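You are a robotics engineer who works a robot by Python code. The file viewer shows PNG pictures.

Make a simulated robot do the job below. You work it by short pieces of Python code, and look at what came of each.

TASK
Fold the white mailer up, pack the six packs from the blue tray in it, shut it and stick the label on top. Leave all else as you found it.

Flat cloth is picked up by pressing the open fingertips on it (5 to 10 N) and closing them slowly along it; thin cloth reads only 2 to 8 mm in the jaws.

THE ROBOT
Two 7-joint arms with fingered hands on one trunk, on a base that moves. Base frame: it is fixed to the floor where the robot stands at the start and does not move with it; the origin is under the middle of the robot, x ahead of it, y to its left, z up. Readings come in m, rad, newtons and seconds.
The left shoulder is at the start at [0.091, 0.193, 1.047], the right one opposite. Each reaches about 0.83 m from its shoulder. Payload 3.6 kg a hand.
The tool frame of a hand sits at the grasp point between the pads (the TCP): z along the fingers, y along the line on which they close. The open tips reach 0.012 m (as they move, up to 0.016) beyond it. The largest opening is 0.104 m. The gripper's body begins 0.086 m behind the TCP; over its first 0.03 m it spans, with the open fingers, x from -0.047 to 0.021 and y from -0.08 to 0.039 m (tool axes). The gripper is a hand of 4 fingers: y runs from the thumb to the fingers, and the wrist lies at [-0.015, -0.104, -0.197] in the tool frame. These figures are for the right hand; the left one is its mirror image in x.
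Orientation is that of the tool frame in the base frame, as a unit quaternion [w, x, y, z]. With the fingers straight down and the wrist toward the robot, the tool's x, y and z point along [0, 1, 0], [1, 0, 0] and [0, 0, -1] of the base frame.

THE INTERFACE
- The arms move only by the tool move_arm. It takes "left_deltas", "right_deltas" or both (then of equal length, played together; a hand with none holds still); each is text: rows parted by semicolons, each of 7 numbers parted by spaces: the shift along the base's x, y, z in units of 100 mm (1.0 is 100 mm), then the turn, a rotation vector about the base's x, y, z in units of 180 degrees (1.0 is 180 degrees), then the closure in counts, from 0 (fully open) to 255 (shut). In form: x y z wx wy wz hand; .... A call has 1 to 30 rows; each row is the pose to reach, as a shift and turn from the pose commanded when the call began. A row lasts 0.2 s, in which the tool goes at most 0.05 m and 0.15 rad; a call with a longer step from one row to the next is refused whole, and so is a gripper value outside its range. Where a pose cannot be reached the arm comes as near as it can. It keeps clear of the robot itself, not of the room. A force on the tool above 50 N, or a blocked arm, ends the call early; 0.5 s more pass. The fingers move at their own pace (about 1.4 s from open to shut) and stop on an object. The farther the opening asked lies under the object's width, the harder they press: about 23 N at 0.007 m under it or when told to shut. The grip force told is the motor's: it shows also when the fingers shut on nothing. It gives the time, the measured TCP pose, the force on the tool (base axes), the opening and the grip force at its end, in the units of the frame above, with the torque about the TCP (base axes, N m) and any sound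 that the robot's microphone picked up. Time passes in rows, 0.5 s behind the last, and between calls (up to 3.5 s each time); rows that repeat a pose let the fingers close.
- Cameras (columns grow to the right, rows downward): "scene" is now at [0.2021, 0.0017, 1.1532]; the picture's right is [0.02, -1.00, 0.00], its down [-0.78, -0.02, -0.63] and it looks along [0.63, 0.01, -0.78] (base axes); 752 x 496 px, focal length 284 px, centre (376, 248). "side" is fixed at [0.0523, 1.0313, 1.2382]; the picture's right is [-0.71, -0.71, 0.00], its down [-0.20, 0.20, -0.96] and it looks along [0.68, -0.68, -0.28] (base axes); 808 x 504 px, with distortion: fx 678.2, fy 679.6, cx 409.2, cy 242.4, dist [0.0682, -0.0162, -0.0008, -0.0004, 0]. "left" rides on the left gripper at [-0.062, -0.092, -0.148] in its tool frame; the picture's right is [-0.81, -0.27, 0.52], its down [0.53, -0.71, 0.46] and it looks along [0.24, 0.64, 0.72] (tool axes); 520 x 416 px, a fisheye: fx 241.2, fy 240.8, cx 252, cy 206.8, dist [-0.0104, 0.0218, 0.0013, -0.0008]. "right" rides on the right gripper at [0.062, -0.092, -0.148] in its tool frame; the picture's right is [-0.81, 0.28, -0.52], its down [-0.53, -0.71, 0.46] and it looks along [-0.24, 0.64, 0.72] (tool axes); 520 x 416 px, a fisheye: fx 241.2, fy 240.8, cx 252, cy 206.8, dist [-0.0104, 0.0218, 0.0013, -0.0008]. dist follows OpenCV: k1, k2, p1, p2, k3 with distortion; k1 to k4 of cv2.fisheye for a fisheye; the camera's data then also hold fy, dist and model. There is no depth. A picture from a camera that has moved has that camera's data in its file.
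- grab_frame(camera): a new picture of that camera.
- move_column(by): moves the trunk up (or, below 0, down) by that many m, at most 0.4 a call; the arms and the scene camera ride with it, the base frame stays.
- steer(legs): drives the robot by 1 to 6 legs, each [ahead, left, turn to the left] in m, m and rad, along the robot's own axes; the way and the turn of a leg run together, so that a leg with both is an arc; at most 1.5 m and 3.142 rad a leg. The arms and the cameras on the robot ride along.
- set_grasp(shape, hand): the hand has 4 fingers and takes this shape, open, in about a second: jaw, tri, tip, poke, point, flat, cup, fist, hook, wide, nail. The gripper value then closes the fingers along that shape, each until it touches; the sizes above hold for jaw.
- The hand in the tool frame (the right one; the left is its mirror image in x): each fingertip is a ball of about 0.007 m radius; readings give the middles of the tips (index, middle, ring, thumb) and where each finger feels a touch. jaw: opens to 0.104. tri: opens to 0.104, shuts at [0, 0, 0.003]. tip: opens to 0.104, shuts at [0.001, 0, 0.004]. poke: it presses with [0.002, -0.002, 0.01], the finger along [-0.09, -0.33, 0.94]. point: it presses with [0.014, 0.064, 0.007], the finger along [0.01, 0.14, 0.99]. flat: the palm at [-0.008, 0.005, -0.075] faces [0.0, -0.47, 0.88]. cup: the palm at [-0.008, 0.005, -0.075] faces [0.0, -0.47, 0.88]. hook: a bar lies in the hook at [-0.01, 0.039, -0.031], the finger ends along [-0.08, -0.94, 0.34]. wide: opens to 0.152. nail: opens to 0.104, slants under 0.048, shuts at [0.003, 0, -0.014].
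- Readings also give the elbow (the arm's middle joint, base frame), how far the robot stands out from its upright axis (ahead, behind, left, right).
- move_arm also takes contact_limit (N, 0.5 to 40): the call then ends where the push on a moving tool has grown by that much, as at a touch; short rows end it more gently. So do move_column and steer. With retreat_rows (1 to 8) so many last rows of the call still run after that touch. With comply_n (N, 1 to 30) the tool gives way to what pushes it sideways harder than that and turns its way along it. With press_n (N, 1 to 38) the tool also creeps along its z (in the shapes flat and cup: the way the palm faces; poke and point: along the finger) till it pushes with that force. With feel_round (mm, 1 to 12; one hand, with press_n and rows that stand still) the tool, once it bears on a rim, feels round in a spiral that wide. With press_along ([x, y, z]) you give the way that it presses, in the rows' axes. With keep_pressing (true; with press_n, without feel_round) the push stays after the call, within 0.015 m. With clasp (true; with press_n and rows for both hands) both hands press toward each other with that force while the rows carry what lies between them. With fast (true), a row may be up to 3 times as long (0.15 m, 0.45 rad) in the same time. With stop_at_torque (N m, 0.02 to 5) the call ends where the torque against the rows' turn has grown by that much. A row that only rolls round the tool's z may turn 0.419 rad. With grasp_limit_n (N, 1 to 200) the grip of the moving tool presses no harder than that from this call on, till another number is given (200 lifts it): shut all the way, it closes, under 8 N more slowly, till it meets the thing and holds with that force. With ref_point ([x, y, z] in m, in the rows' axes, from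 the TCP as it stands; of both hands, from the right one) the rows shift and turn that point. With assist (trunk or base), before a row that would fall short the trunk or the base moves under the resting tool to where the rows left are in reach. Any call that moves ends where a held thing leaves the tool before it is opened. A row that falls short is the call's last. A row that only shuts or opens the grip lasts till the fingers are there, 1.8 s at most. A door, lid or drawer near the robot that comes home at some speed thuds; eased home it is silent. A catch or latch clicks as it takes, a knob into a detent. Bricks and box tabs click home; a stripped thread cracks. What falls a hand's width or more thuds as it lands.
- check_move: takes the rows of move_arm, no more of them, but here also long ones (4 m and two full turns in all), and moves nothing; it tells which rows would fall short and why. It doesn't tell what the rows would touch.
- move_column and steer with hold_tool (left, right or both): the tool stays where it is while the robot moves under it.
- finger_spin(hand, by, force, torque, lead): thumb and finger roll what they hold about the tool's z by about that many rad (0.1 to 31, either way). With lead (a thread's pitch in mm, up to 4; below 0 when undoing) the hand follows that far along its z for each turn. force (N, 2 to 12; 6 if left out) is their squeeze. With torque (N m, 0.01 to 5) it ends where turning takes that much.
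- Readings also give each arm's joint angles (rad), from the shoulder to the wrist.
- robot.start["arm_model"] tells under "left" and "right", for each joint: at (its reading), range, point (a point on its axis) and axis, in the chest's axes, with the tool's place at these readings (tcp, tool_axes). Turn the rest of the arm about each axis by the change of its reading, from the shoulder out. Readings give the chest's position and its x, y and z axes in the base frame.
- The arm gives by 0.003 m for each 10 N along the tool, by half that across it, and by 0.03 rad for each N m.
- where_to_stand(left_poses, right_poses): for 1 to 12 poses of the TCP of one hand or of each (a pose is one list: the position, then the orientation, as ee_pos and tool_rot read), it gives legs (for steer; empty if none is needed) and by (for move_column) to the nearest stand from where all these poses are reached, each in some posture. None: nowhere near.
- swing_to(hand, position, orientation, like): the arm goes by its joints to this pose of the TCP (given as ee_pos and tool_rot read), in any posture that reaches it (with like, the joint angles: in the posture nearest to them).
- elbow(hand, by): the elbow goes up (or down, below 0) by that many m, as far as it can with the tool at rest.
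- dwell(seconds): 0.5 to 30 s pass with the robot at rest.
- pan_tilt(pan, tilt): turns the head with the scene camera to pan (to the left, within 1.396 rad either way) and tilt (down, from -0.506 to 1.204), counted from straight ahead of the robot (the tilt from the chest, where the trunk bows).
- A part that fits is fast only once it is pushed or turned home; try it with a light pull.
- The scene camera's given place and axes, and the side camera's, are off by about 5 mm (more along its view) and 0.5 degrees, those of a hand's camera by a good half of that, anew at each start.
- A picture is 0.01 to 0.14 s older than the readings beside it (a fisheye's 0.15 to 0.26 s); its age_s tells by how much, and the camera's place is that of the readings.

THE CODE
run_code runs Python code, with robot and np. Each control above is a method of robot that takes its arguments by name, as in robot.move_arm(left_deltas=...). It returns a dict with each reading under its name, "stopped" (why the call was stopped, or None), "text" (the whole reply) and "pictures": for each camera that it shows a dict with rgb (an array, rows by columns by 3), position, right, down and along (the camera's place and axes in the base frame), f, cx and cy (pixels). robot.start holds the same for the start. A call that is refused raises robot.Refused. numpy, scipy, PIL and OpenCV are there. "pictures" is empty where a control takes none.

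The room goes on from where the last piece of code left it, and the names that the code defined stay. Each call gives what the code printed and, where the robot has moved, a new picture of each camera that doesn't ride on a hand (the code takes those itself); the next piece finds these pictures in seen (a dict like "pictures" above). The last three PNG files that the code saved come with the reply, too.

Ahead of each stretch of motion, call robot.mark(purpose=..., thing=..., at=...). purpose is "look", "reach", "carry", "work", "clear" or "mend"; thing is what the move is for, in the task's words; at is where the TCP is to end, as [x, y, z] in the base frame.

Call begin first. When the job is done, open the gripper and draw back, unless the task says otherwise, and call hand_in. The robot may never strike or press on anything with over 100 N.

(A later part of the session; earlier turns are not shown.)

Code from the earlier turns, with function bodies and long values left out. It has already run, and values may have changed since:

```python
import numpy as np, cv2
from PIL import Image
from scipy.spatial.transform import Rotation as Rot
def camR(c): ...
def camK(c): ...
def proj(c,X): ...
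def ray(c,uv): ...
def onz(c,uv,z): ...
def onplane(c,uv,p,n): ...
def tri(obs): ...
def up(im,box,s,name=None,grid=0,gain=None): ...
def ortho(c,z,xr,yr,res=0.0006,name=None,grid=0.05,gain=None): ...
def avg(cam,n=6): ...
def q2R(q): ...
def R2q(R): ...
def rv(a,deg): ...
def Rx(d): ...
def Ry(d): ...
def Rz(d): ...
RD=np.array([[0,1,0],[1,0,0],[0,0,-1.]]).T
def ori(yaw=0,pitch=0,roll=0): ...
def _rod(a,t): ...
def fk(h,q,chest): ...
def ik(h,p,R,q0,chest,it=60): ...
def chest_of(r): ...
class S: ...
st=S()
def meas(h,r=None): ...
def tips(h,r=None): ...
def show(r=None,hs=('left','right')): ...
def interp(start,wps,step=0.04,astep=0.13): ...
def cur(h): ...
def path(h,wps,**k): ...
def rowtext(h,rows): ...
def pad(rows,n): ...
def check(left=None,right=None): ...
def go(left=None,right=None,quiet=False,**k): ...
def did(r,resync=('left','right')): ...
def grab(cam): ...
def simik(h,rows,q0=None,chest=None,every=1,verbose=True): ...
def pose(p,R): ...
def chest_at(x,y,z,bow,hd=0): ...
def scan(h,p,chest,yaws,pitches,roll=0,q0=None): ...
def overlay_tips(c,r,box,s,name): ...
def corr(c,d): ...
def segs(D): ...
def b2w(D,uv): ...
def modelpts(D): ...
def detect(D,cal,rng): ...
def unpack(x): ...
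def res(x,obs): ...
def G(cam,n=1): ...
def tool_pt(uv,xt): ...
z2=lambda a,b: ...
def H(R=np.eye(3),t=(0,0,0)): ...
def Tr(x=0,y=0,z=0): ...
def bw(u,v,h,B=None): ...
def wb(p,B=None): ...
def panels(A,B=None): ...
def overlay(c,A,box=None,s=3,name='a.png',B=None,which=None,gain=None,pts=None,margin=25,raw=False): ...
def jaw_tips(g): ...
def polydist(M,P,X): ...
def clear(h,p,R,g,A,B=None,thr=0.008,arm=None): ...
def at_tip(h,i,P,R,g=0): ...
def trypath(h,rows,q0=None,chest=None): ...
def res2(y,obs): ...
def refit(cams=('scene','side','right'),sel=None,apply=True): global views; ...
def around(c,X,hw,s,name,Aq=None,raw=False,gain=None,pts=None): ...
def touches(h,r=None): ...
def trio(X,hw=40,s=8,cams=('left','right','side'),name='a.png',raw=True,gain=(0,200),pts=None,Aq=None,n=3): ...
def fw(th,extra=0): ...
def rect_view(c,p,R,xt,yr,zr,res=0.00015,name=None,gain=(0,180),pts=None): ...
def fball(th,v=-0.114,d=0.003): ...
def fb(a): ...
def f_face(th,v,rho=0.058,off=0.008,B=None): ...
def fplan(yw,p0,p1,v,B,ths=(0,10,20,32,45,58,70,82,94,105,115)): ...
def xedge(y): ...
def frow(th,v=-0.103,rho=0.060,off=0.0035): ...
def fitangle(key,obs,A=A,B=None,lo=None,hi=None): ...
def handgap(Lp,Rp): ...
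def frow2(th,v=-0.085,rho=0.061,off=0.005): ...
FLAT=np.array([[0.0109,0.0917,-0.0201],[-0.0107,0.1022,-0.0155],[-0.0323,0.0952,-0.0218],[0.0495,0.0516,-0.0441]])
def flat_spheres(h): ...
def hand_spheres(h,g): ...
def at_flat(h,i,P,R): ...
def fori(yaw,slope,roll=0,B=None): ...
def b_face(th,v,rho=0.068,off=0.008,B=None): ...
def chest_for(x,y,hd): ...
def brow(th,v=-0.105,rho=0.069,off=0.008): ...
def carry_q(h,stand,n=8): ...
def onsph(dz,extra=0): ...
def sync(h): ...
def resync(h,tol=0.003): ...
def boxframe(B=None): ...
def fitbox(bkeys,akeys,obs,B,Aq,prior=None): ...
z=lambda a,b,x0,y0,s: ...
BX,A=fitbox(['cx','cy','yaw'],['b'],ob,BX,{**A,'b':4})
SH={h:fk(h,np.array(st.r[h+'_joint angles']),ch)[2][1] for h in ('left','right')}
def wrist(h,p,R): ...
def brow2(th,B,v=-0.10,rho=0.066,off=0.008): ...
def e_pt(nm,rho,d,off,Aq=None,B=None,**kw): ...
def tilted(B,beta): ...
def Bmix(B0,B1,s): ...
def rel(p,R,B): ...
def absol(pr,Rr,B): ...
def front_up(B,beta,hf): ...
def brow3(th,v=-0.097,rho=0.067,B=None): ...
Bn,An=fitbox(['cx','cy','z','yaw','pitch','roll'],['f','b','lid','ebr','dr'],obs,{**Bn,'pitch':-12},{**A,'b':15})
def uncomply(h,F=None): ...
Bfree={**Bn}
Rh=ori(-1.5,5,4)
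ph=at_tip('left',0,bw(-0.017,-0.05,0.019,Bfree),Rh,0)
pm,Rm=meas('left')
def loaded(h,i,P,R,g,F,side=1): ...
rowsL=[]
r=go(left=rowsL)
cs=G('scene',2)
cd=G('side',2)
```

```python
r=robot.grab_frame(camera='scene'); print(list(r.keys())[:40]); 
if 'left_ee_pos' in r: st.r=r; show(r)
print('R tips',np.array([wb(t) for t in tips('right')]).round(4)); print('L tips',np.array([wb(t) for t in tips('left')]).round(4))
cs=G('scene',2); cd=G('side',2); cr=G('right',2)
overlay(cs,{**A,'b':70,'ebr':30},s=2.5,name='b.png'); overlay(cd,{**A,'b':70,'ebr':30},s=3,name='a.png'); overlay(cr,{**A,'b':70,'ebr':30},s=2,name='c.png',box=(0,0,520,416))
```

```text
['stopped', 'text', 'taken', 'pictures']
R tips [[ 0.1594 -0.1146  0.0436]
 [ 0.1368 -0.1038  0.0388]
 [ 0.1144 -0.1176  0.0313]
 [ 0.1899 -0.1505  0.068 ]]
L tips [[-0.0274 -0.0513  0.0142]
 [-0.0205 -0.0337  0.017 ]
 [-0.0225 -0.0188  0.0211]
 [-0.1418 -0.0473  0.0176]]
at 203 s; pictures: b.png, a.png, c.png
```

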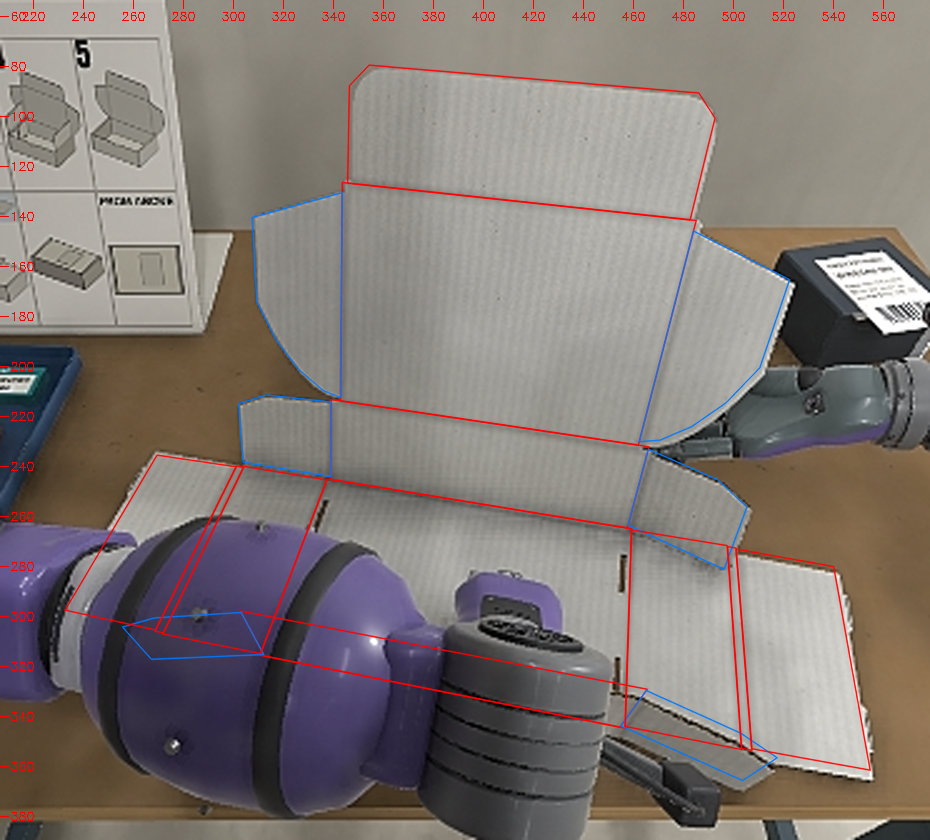

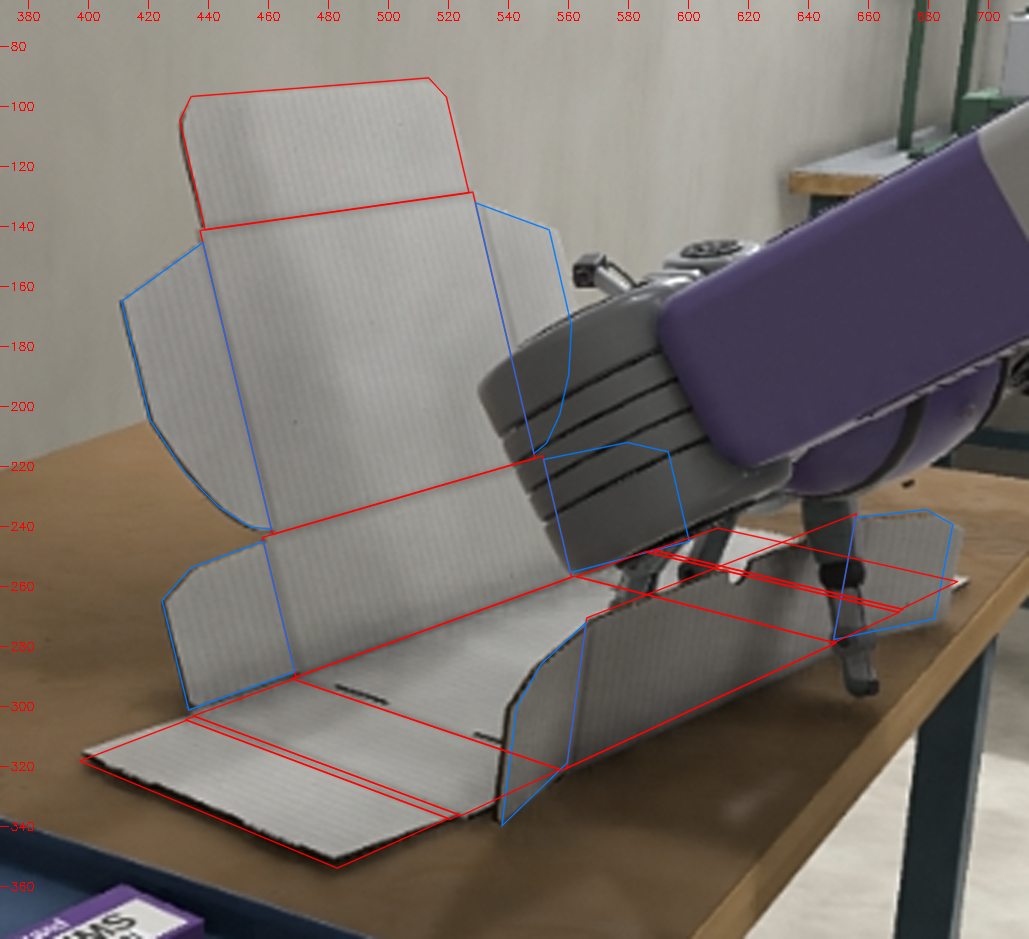

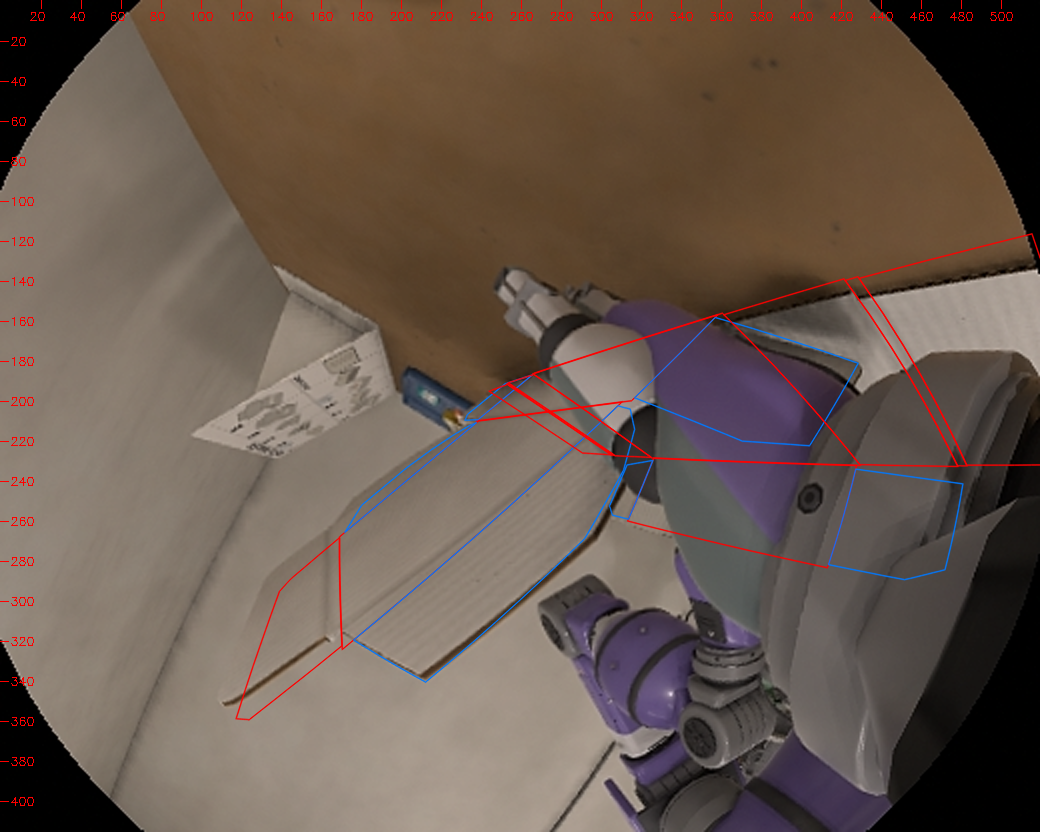

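```python
robot.mark(purpose='work',thing='floor of the mailer, held down',at=list(map(float,meas('left')[0])))
r=go(left=[cur('left')]*3,press_n=31,keep_pressing=True); show(r,['right'])
cs=G('scene',2); cd=G('side',2); cr=G('right',2); cl=G('left',2)
refit(('scene','side'),sel=lambda P:-0.08<P[0]<0.084,apply=True); print(BX)
print('R tips',np.array([wb(t) for t in tips('right')]).round(4)); print('L tips',np.array([wb(t) for t in tips('left')]).round(4))
p_,R_=meas('right'); print([wb(p_+R_@np.array(t)).round(4) for t in st.r['right_touch'] if t is not None])
A.update(b=70,ebr=30)
a=around(cs,bw(0.09,-0.16,0.04),45,8,None); b=around(cl,bw(0.09,-0.16,0.04),45,8,None); Image.fromarray(np.hstack([a[:560],b[:560]])).save('a.png')
```

```text
t 204.0 stopped: None
  left p [0.5504 0.054  0.8657] F [2.7, -0.2, 29.1] T [0.17, -1.78, -0.05] w 0.1013 gf 0.1 q [1.388, 0.302, -1.653, 2.164, 0.346, -1.78, 1.553]
  extra {'left_mean force': [2.7, 0.66, 28.73], 'left_still pressing with': 31, 'left_touch': [None, [0.0074, 0.0619, 0.0104], None, None], 'right_mean force': [4.02, -0.14, -0.14], 'right_touch': [None, None, [-0.0374, 0.0771, -0.0358], None], "left joints allow a turn about the tool's z of": [4.363, -1.396]}
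t 204.0 stopped: None
  right p [ 0.781  -0.0404  0.9975] F [4.1, 0.7, -0.5] T [0.01, -0.31, -0.03] w 0.0959 gf 0.0 q [1.08, 0.742, -0.682, 1.066, -0.723, 1.307, -1.667]
  extra {'left_mean force': [2.7, 0.66, 28.73], 'left_still pressing with': 31, 'left_touch': [None, [0.0074, 0.0619, 0.0104], None, None], 'right_mean force': [4.02, -0.14, -0.14], 'right_touch': [None, None, [-0.0374, 0.0771, -0.0358], None], "left joints allow a turn about the tool's z of": [4.363, -1.396]}
['scene'] 39 [0.6315 0.0992] -1.92 med 0.19
['side'] 17 [0.6369 0.0992] -1.36 med 0.15
['scene', 'side'] 56 [0.6316 0.0993] -1.95 med 0.17
{'cx': np.float64(0.6316441832849833), 'cy': np.float64(0.09926486757166476), 'yaw': np.float64(-1.948145911233232), 'z': 0.852}
R tips [[ 0.1641 -0.11    0.0499]
 [ 0.141  -0.099   0.044 ]
 [ 0.12   -0.1064  0.0557]
 [ 0.1945 -0.1462  0.0712]]
L tips [[-0.0199 -0.052   0.0098]
 [-0.0209 -0.035   0.0094]
 [-0.0201 -0.0202  0.0142]
 [-0.1393 -0.0496  0.0129]]
[array([ 0.1153, -0.1291,  0.0612])]
at 204 s; pictures: scene, side, a.png
```

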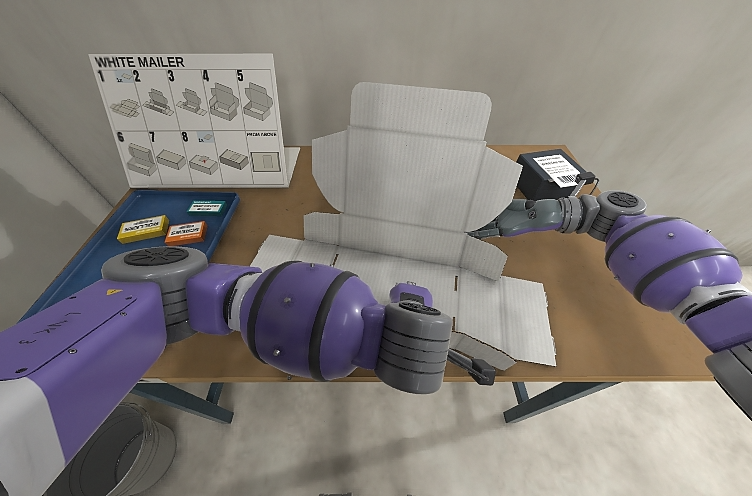

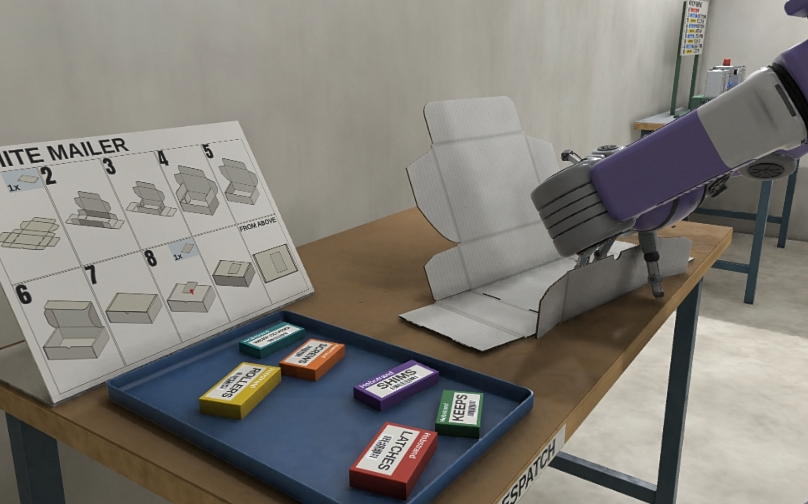

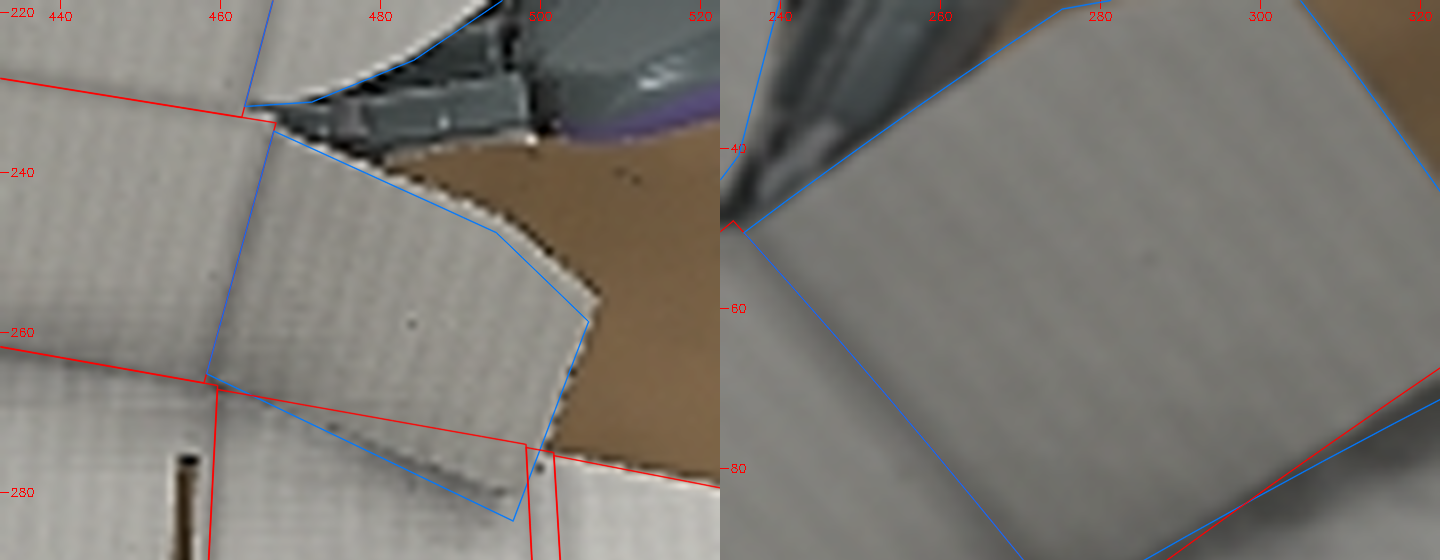

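```python
A['ebr']=27
rows=path('right',[brow3(t) for t in (73,79,85,90,94)],step=0.02)
print(len(rows),trypath('right',rows)[0])
robot.mark(purpose='work',thing='back wall of the mailer, folded up',at=list(map(float,brow3(146)[0])))
r=go(right=rows)
if not r['stopped']:
    rows=path('right',[brow3(t) for t in (97,100,103,106,109,112)],step=0.02)
    r=go(right=rows,contact_limit=5); show(r,['left'])
print('R tips',np.array([wb(t) for t in tips('right')]).round(4)); print('L tips',np.array([wb(t) for t in tips('left')]).round(4))
cs=G('scene',2); cd=G('side',2); cl=G('left',2)
Aq={**A,'b':100,'ebr':15}
overlay(cs,Aq,s=2.5,name='b.png'); overlay(cd,Aq,s=3,name='a.png'); around(cl,bw(0.07,-0.14,0.04),90,5,'c.png',Aq)
```

```text
6 err 0.000 0.0 margin [1.73 1.1  1.72 0.97 1.97 0.59 1.35] elb [ 0.5  -0.32  1.08]
t 205.7 stopped: None
  right p [0.7481 0.0007 1.0201] F [4.2, 1.6, -1.5] T [0.06, -0.51, 0.0] w 0.0959 gf 0.2 q [1.232, 0.812, -0.841, 1.279, -0.89, 1.299, -1.492]
  extra {'left_still pressing with': 31, 'left_touch': [None, [0.007, 0.0621, 0.01], None, None], 'right_touch': [None, None, [-0.0357, 0.1008, -0.0281], None], "right joints allow a turn about the tool's z of": [0.698, -1.571]}
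t 207.1 stopped: stopped in row 5 (right hand): the force on the tool changed by as much as was asked; the commanded pose now lies on the row's line, as far along as the tool got
  right p [0.7434 0.0024 1.0199] F [6.5, -0.4, -0.8] T [-0.08, -0.64, 0.06] w 0.0959 gf 0.0 q [1.234, 0.853, -0.855, 1.381, -0.948, 1.239, -1.435]
  extra {'left_still pressing with': 31, 'left_touch': [None, [0.0067, 0.0621, 0.0113], None, None], 'right_touch': [None, None, [-0.0369, 0.1004, -0.0213], None], "right joints allow a turn about the tool's z of": [0.873, -1.571], 'stopped in row 5 (right hand)': "the force on the tool changed by as much as was asked; the commanded pose now lies on the row's line, as far along as the tool got"}
t 207.1 stopped: stopped in row 5 (right hand): the force on the tool changed by as much as was asked; the commanded pose now lies on the row's line, as far along as the tool got
  left p [0.5507 0.055  0.8663] F [0.8, 0.6, 30.9] T [0.2, -1.87, -0.01] w 0.102 gf 0.0 q [1.386, 0.304, -1.656, 2.166, 0.34, -1.778, 1.555]
  extra {'left_still pressing with': 31, 'left_touch': [None, [0.0067, 0.0621, 0.0113], None, None], 'right_touch': [None, None, [-0.0369, 0.1004, -0.0213], None], "right joints allow a turn about the tool's z of": [0.873, -1.571], 'stopped in row 5 (right hand)': "the force on the tool changed by as much as was asked; the commanded pose now lies on the row's line, as far along as the tool got"}
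R tips [[ 0.1325 -0.0959  0.0703]
 [ 0.1089 -0.0911  0.0598]
 [ 0.0876 -0.1007  0.0664]
 [ 0.165  -0.1187  0.1036]]
L tips [[-0.0204 -0.0512  0.0092]
 [-0.0207 -0.034   0.01  ]
 [-0.0199 -0.0191  0.0148]
 [-0.139  -0.0486  0.0135]]
at 207 s; pictures: scene, side, b.png, a.png, c.png
```

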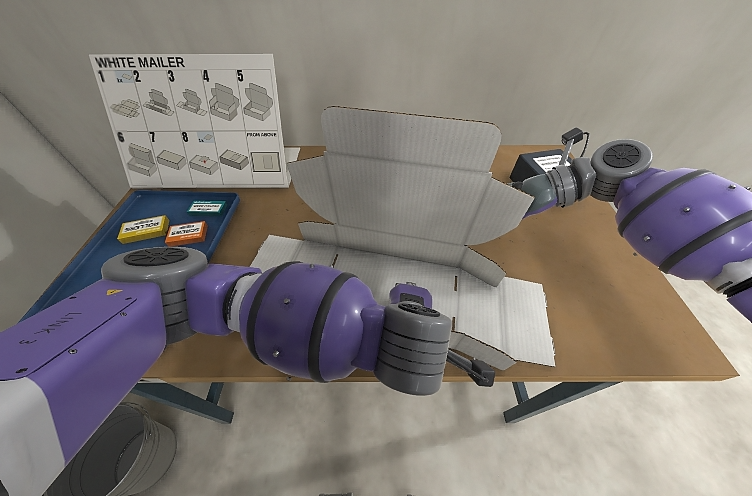

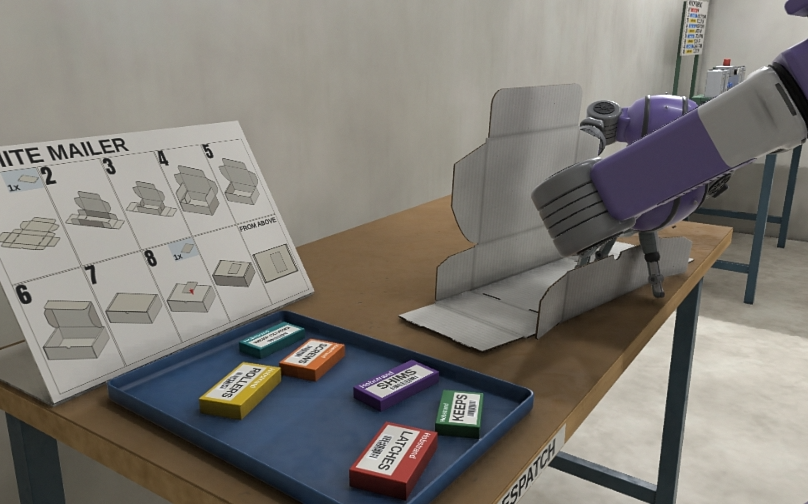

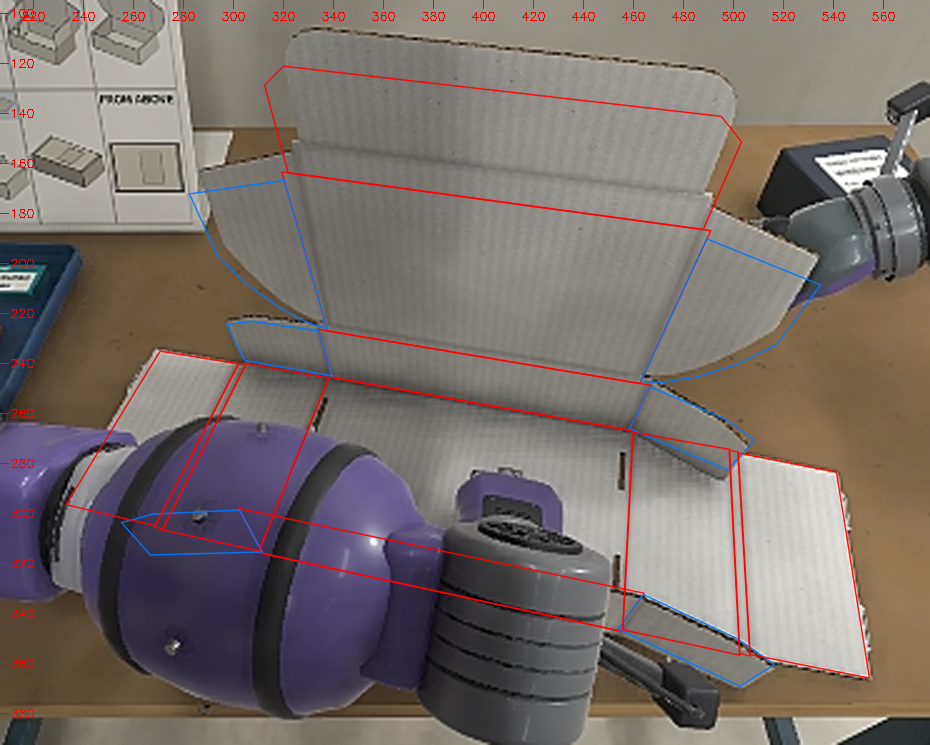

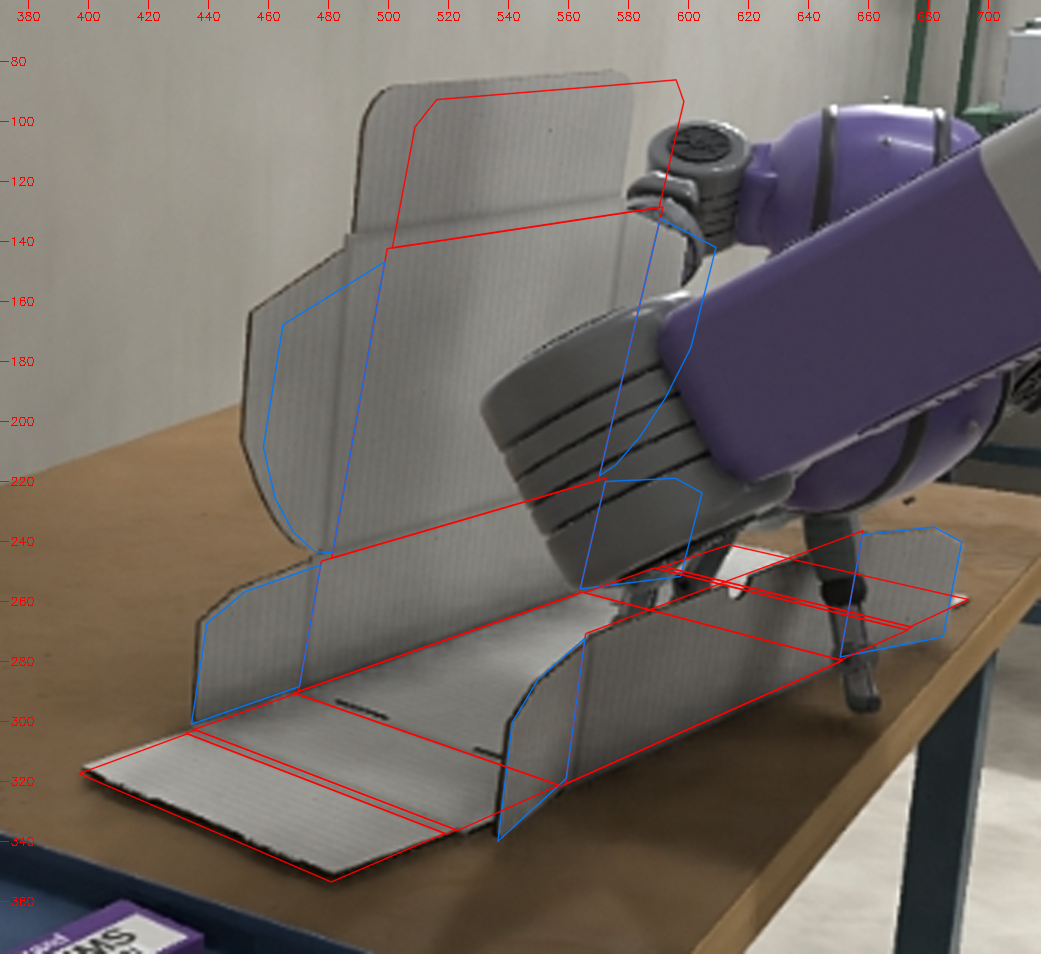

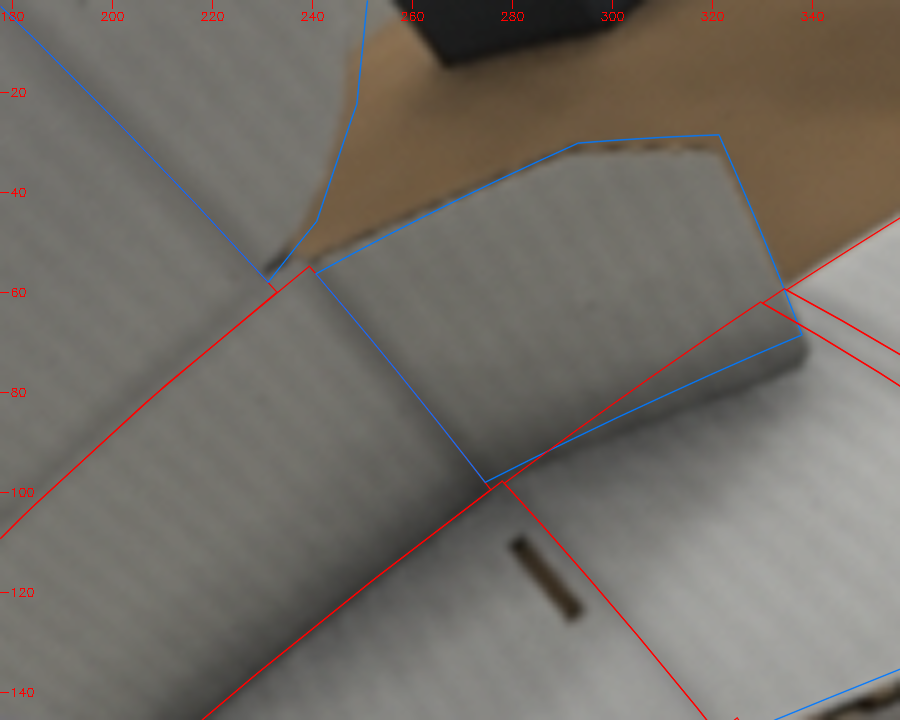

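```python
def zz(px,py,x0,y0,s): return (x0+px/s-.5,y0+py/s-.5)
def box_of(c,X,hw):
    u=proj(c,X)[0]; return int(max(0,u[0]-hw)),int(max(0,u[1]-hw*.8))
x0,y0=box_of(cl,bw(0.07,-0.14,0.04),90)
obs=[(cl,'ebr',4,zz(808,358,x0,y0,5)),(cl,'ebr',3,zz(720,150,x0,y0,5)),(cl,'ebr',2,zz(580,150,x0,y0,5)),(cl,'ebr',1,zz(312,263,x0,y0,5)),(cs,'ebr',4,(497,286)),(cs,'ebr',3,(506.5,272)),(cd,'lid',2,(485.5,137.5)),(cs,'lid',2,(324,150.5)),(cs,'lid',1,(491.5,171.5)),(cd,'b',2,(474,245))]
Bn,An=fitbox([],['b','lid','ebr'],obs,BX,{**A,'b':94,'ebr':20})
print(wb(st.cmd['right'][0]+st.cmd['right'][1]@FLAT[2]).round(4))
```

```text
{} {'b': 96.7, 'lid': -4.7, 'ebr': 22.3} [ 1.1 -0.4  0.2 -0.8 -1.6 -0.3 -0.7  0.7 -1.1  0.1 -0.1  0.7 -0.3  0.7  1.1  0.1 -0.7  0.6  1.4  0.4]
[ 0.0873 -0.1003  0.069 ]
at 207 s; pictures: none, as the robot has not moved
```

```python
rows=path('right',[brow3(t) for t in (102,105,108,111,114,117,120,124,128)],step=0.02)
r=go(right=rows,contact_limit=8); show(r,['left'])
print('R tips',np.array([wb(t) for t in tips('right')]).round(4)); print('L tips',np.array([wb(t) for t in tips('left')]).round(4))
cs=G('scene',2); cd=G('side',2); cl=G('left',2)
Aq={**A,'b':120,'ebr':0}
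overlay(cs,Aq,s=2.5,name='b.png'); overlay(cd,Aq,s=3,name='a.png'); around(cl,bw(0.07,-0.14,0.04),90,5,'c.png',Aq)
```

```text
t 208.2 stopped: stopped in row 3 (right hand): the force on the tool changed by as much as was asked; the commanded pose now lies on the row's line, as far along as the tool got
  right p [0.7442 0.0031 1.0218] F [6.2, 0.2, -0.2] T [-0.01, -0.71, 0.03] w 0.0959 gf 0.1 q [1.239, 0.846, -0.853, 1.368, -0.949, 1.246, -1.435]
  extra {'left_still pressing with': 31, 'left_touch': [None, [0.0071, 0.0619, 0.0104], None, None], 'right_touch': [None, None, [-0.0391, 0.101, -0.0216], None], "right joints allow a turn about the tool's z of": [0.873, -1.571], 'stopped in row 3 (right hand)': "the force on the tool changed by as much as was asked; the commanded pose now lies on the row's line, as far along as the tool got"}
t 208.2 stopped: stopped in row 3 (right hand): the force on the tool changed by as much as was asked; the commanded pose now lies on the row's line, as far along as the tool got
  left p [0.5503 0.0547 0.8663] F [-0.4, -1.0, 30.2] T [0.22, -1.93, -0.04] w 0.102 gf 0.0 q [1.386, 0.302, -1.656, 2.166, 0.34, -1.778, 1.555]
  extra {'left_still pressing with': 31, 'left_touch': [None, [0.0071, 0.0619, 0.0104], None, None], 'right_touch': [None, None, [-0.0391, 0.101, -0.0216], None], "right joints allow a turn about the tool's z of": [0.873, -1.571], 'stopped in row 3 (right hand)': "the force on the tool changed by as much as was asked; the commanded pose now lies on the row's line, as far along as the tool got"}
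R tips [[ 0.133  -0.095   0.0721]
 [ 0.1093 -0.0901  0.0617]
 [ 0.0875 -0.1009  0.0682]
 [ 0.1656 -0.1178  0.1053]]
L tips [[-0.0208 -0.0515  0.0092]
 [-0.021  -0.0343  0.01  ]
 [-0.0203 -0.0195  0.0148]
 [-0.1394 -0.049   0.0135]]
at 208 s; pictures: scene, side, b.png, a.png, c.png
```

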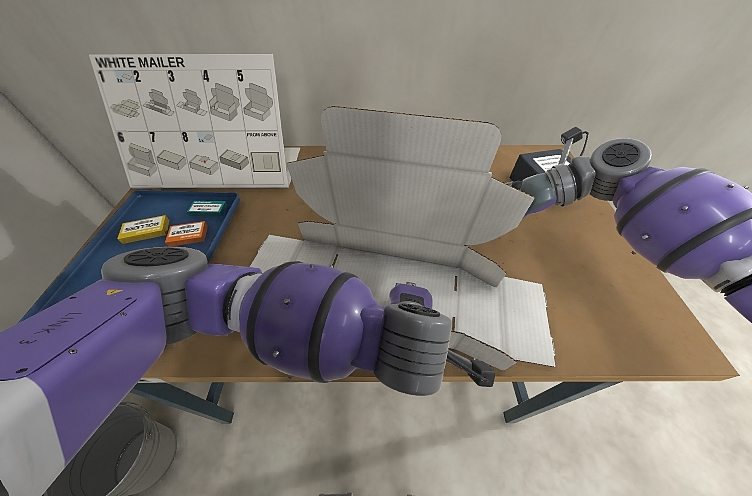

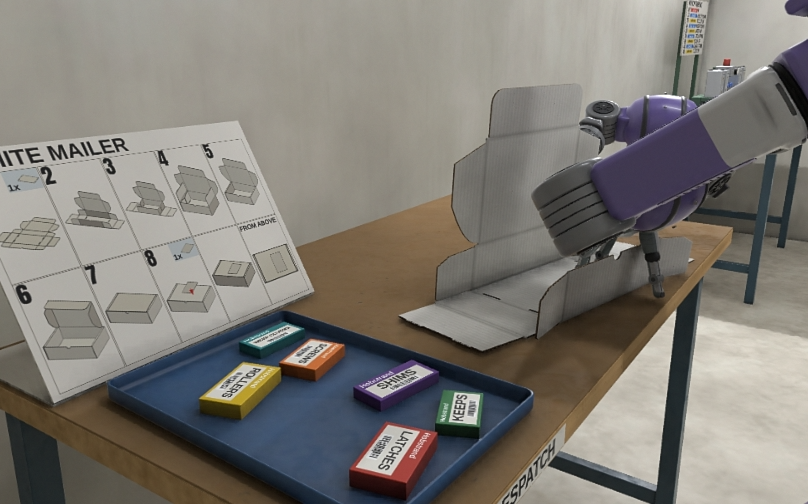

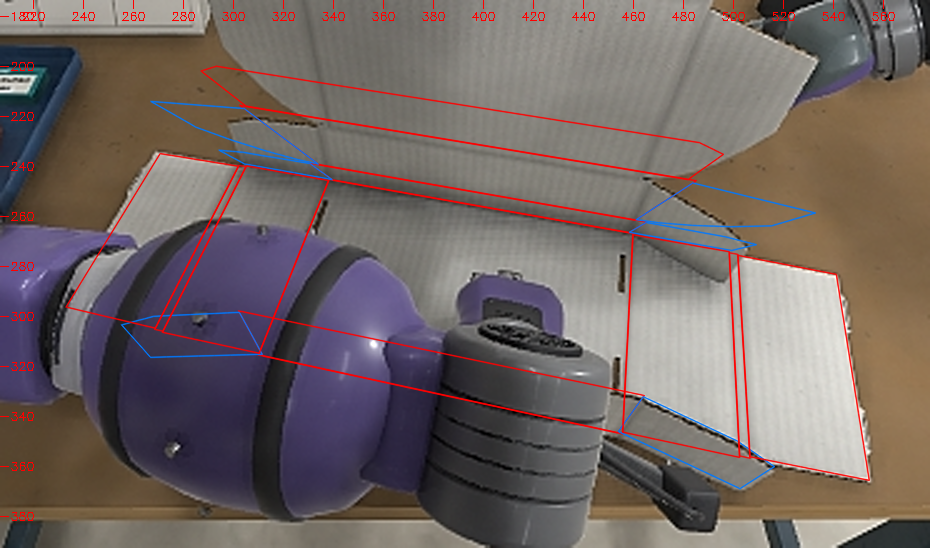

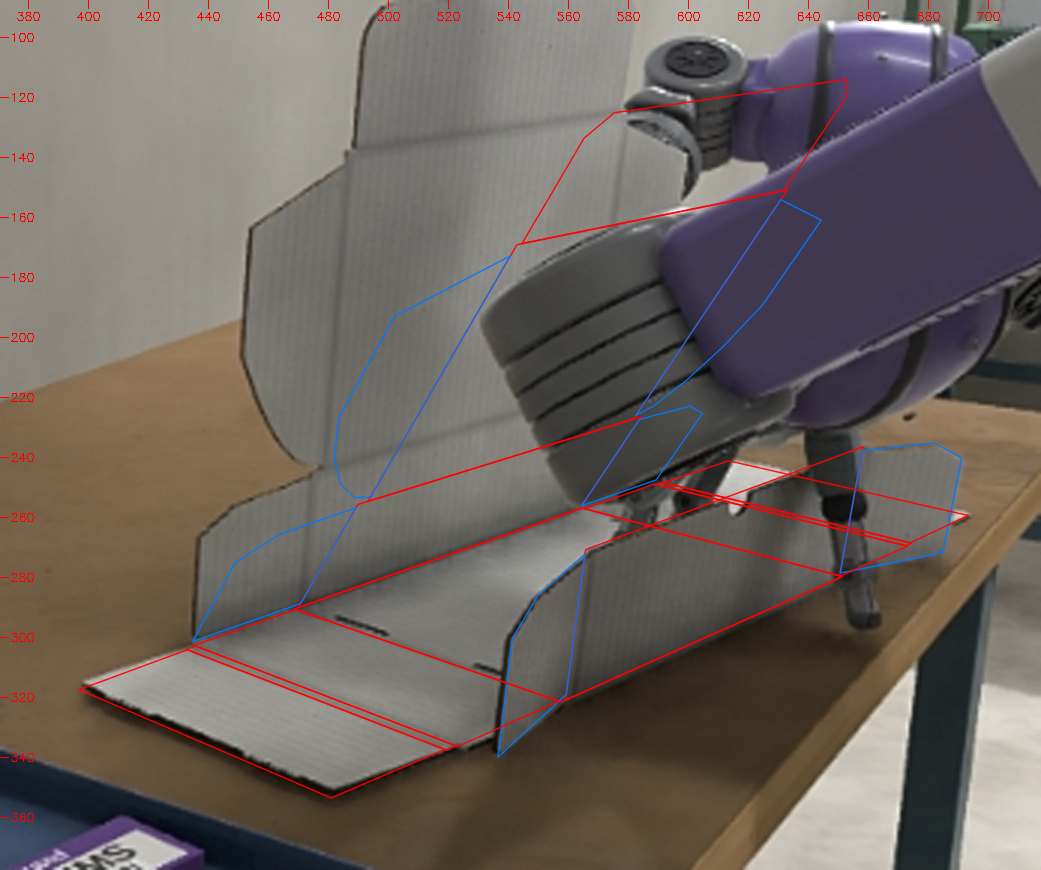

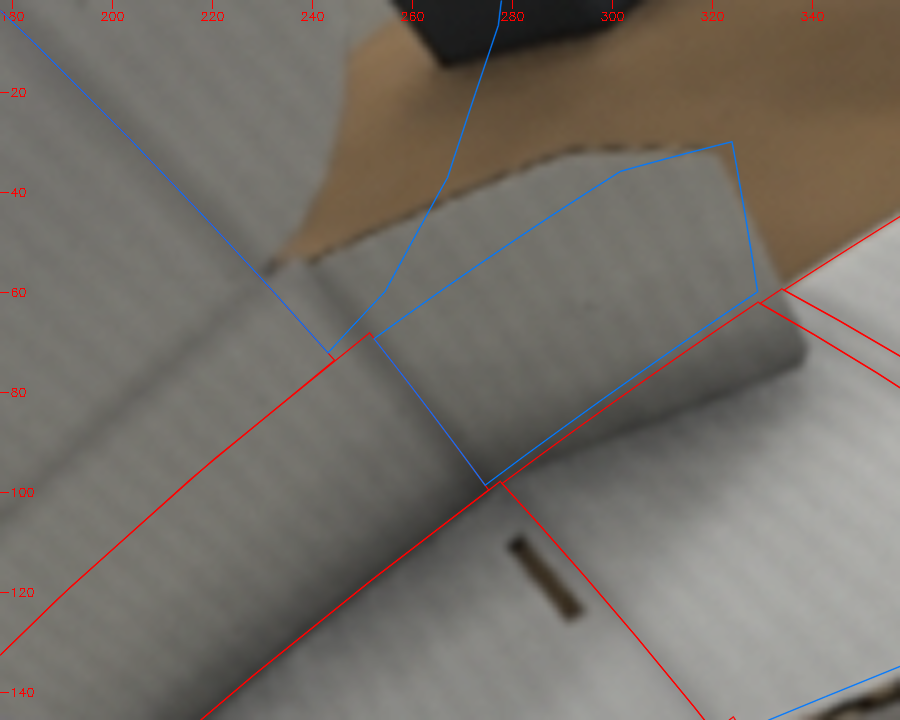

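```python
rows=path('right',[brow3(t) for t in np.arange(101,126,2.0)],step=0.02)
r=go(right=rows,contact_limit=14); show(r,['left'])
print('R tips',np.array([wb(t) for t in tips('right')]).round(4)); print('L tips',np.array([wb(t) for t in tips('left')]).round(4))
cs=G('scene',2); cd=G('side',2); cl=G('left',2)
Aq={**A,'b':115,'ebr':0}
overlay(cs,Aq,s=2.5,name='b.png'); overlay(cd,Aq,s=3,name='a.png'); around(cl,bw(0.07,-0.14,0.04),90,5,'c.png',Aq)
```

```text
t 210.6 stopped: stopped in row 9 (right hand): the force on the tool changed by as much as was asked; the commanded pose now lies on the row's line, as far along as the tool got
  right p [0.7353 0.0121 1.0229] F [11.1, 2.5, 1.9] T [0.22, -1.16, 0.09] w 0.0959 gf 0.1 q [1.246, 0.881, -0.874, 1.475, -1.021, 1.189, -1.367]
  extra {'left_still pressing with': 31, 'left_touch': [None, [0.0067, 0.058, 0.0119], None, None], 'right_touch': [None, None, [-0.0412, 0.1038, -0.0238], None], "right joints allow a turn about the tool's z of": [1.047, -1.571], 'stopped in row 9 (right hand)': "the force on the tool changed by as much as was asked; the commanded pose now lies on the row's line, as far along as the tool got"}
t 210.6 stopped: stopped in row 9 (right hand): the force on the tool changed by as much as was asked; the commanded pose now lies on the row's line, as far along as the tool got
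  left p [0.5499 0.0553 0.8657] F [-1.7, -0.4, 32.2] T [0.22, -1.78, 0.0] w 0.1004 gf 0.0 q [1.386, 0.302, -1.656, 2.168, 0.344, -1.782, 1.555]
  extra {'left_still pressing with': 31, 'left_touch': [None, [0.0067, 0.058, 0.0119], None, None], 'right_touch': [None, None, [-0.0412, 0.1038, -0.0238], None], "right joints allow a turn about the tool's z of": [1.047, -1.571], 'stopped in row 9 (right hand)': "the force on the tool changed by as much as was asked; the commanded pose now lies on the row's line, as far along as the tool got"}
R tips [[ 0.1281 -0.0921  0.0744]
 [ 0.105  -0.0877  0.0627]
 [ 0.0804 -0.1009  0.068 ]
 [ 0.1591 -0.113   0.1104]]
L tips [[-0.0212 -0.0509  0.0085]
 [-0.0251 -0.0335  0.0093]
 [-0.0207 -0.0189  0.014 ]
 [-0.1398 -0.0484  0.0131]]
at 211 s; pictures: scene, side, b.png, a.png, c.png
```

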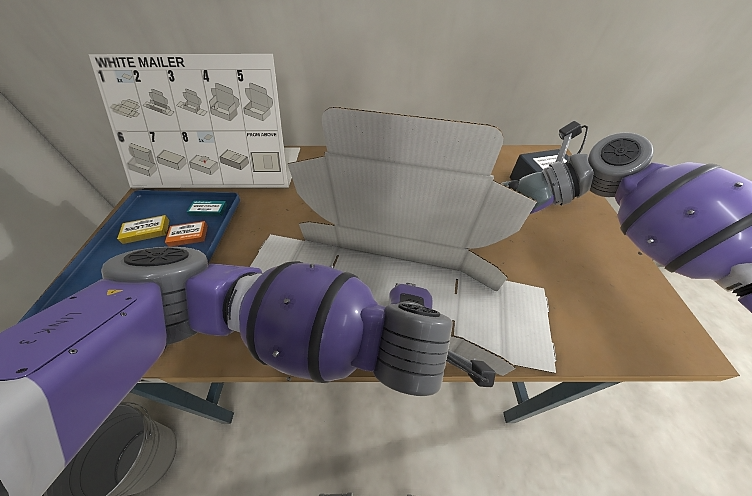

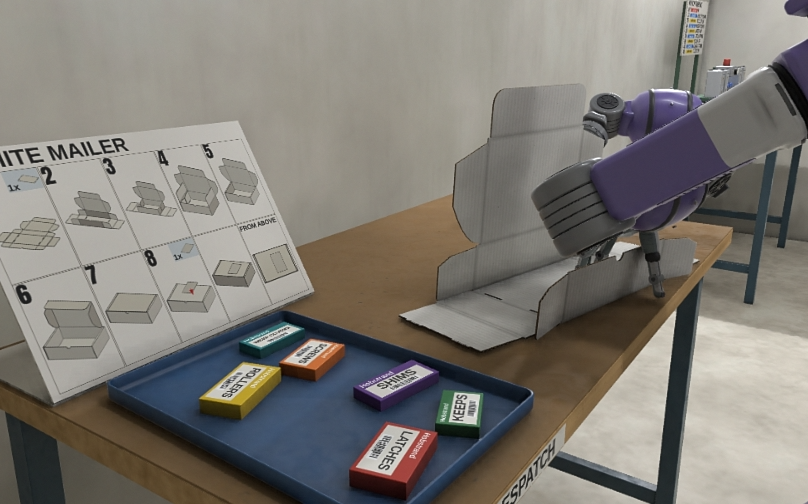

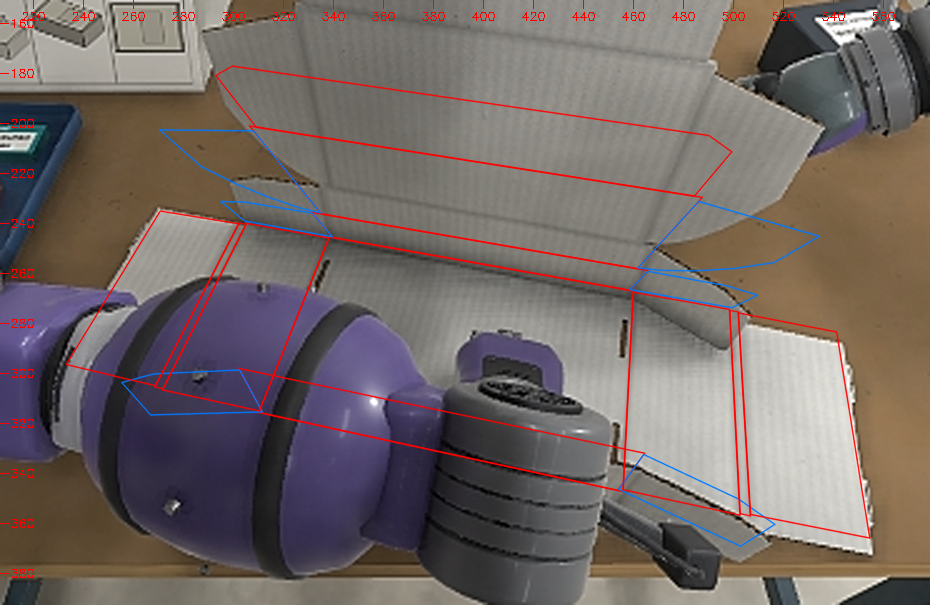

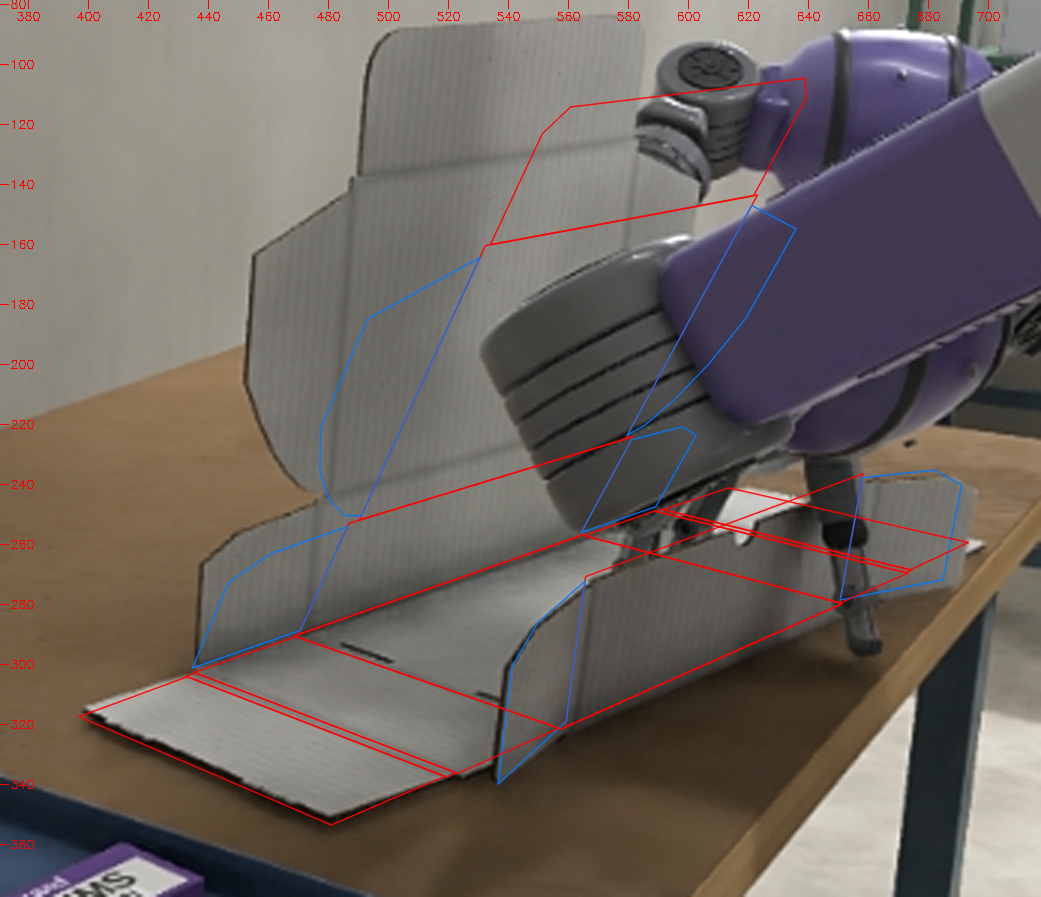

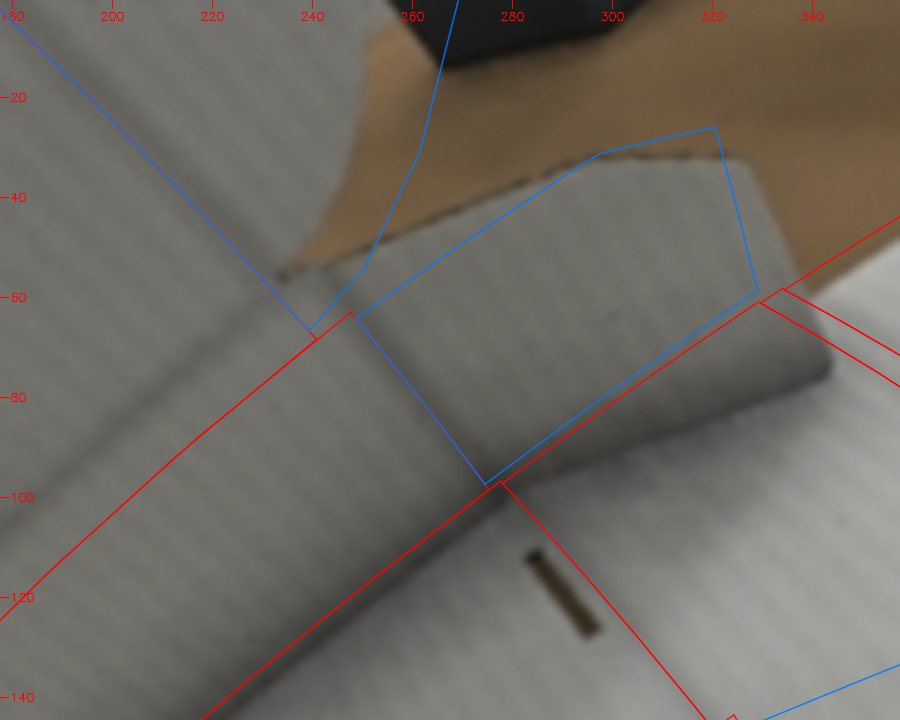

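```python
BX.update(cx=0.628,cy=0.098,yaw=-3.5)
rows=path('right',[brow3(t,v=-0.098) for t in (92,82,72,62,53,47)],step=0.02)
print(len(rows),trypath('right',rows)[0],[np.linalg.norm(wrist('right',p_,R_)-SH['right']).round(3) for p_,R_,g_ in rows])
robot.mark(purpose='mend',thing='back wall of the mailer, eased back',at=list(map(float,rows[-1][0])))
r=go(right=rows); show(r,['left']); resync('right')
cs=G('scene',2); cd=G('side',2); cl=G('left',2)
refit(('scene','side'),sel=lambda P:-0.08<P[0]<0.084,apply=True); print(BX)
Aq={**A,'b':53,'ebr':22}
overlay(cs,Aq,s=2.5,name='b.png'); overlay(cd,Aq,s=3,name='a.png')
```

```text
7 err 0.000 0.0 margin [1.75 1.07 1.72 0.82 1.92 0.63 1.3 ] elb [ 0.5  -0.28  1.05] [np.float64(0.496), np.float64(0.511), np.float64(0.531), np.float64(0.544), np.float64(0.554), np.float64(0.563), np.float64(0.569)]
t 213.2 stopped: None
  right p [ 0.7999 -0.0397  0.9787] F [0.4, -0.5, -1.2] T [-0.05, -0.04, 0.01] w 0.0959 gf 0.0 q [1.169, 0.639, -0.733, 0.803, -0.709, 1.424, -1.679]
  extra {'left_still pressing with': 31, 'left_touch': [None, [0.0077, 0.061, 0.0107], None, None], 'right_touch': [None, None, [-0.0362, 0.0749, -0.042], None], "right joints allow a turn about the tool's z of": [0.175, -1.396]}
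t 213.2 stopped: None
  left p [0.5465 0.0533 0.8653] F [-7.1, -0.7, 30.9] T [0.24, -1.81, 0.04] w 0.101 gf 0.1 q [1.382, 0.302, -1.656, 2.169, 0.346, -1.784, 1.557]
  extra {'left_still pressing with': 31, 'left_touch': [None, [0.0077, 0.061, 0.0107], None, None], 'right_touch': [None, None, [-0.0362, 0.0749, -0.042], None], "right joints allow a turn about the tool's z of": [0.175, -1.396]}
   right tracking [-0.0014  0.0005 -0.0037] 2.56
['scene'] 39 [0.6266 0.0989] -3.12 med 0.2
['side'] 18 [0.6286 0.099 ] -3.35 med 0.17
['scene', 'side'] 56 [0.6268 0.099 ] -3.17 med 0.28
{'cx': np.float64(0.6268439226896905), 'cy': np.float64(0.09896182416076586), 'yaw': np.float64(-3.1706573338318376), 'z': 0.852}
at 213 s; pictures: scene, side, b.png, a.png
```

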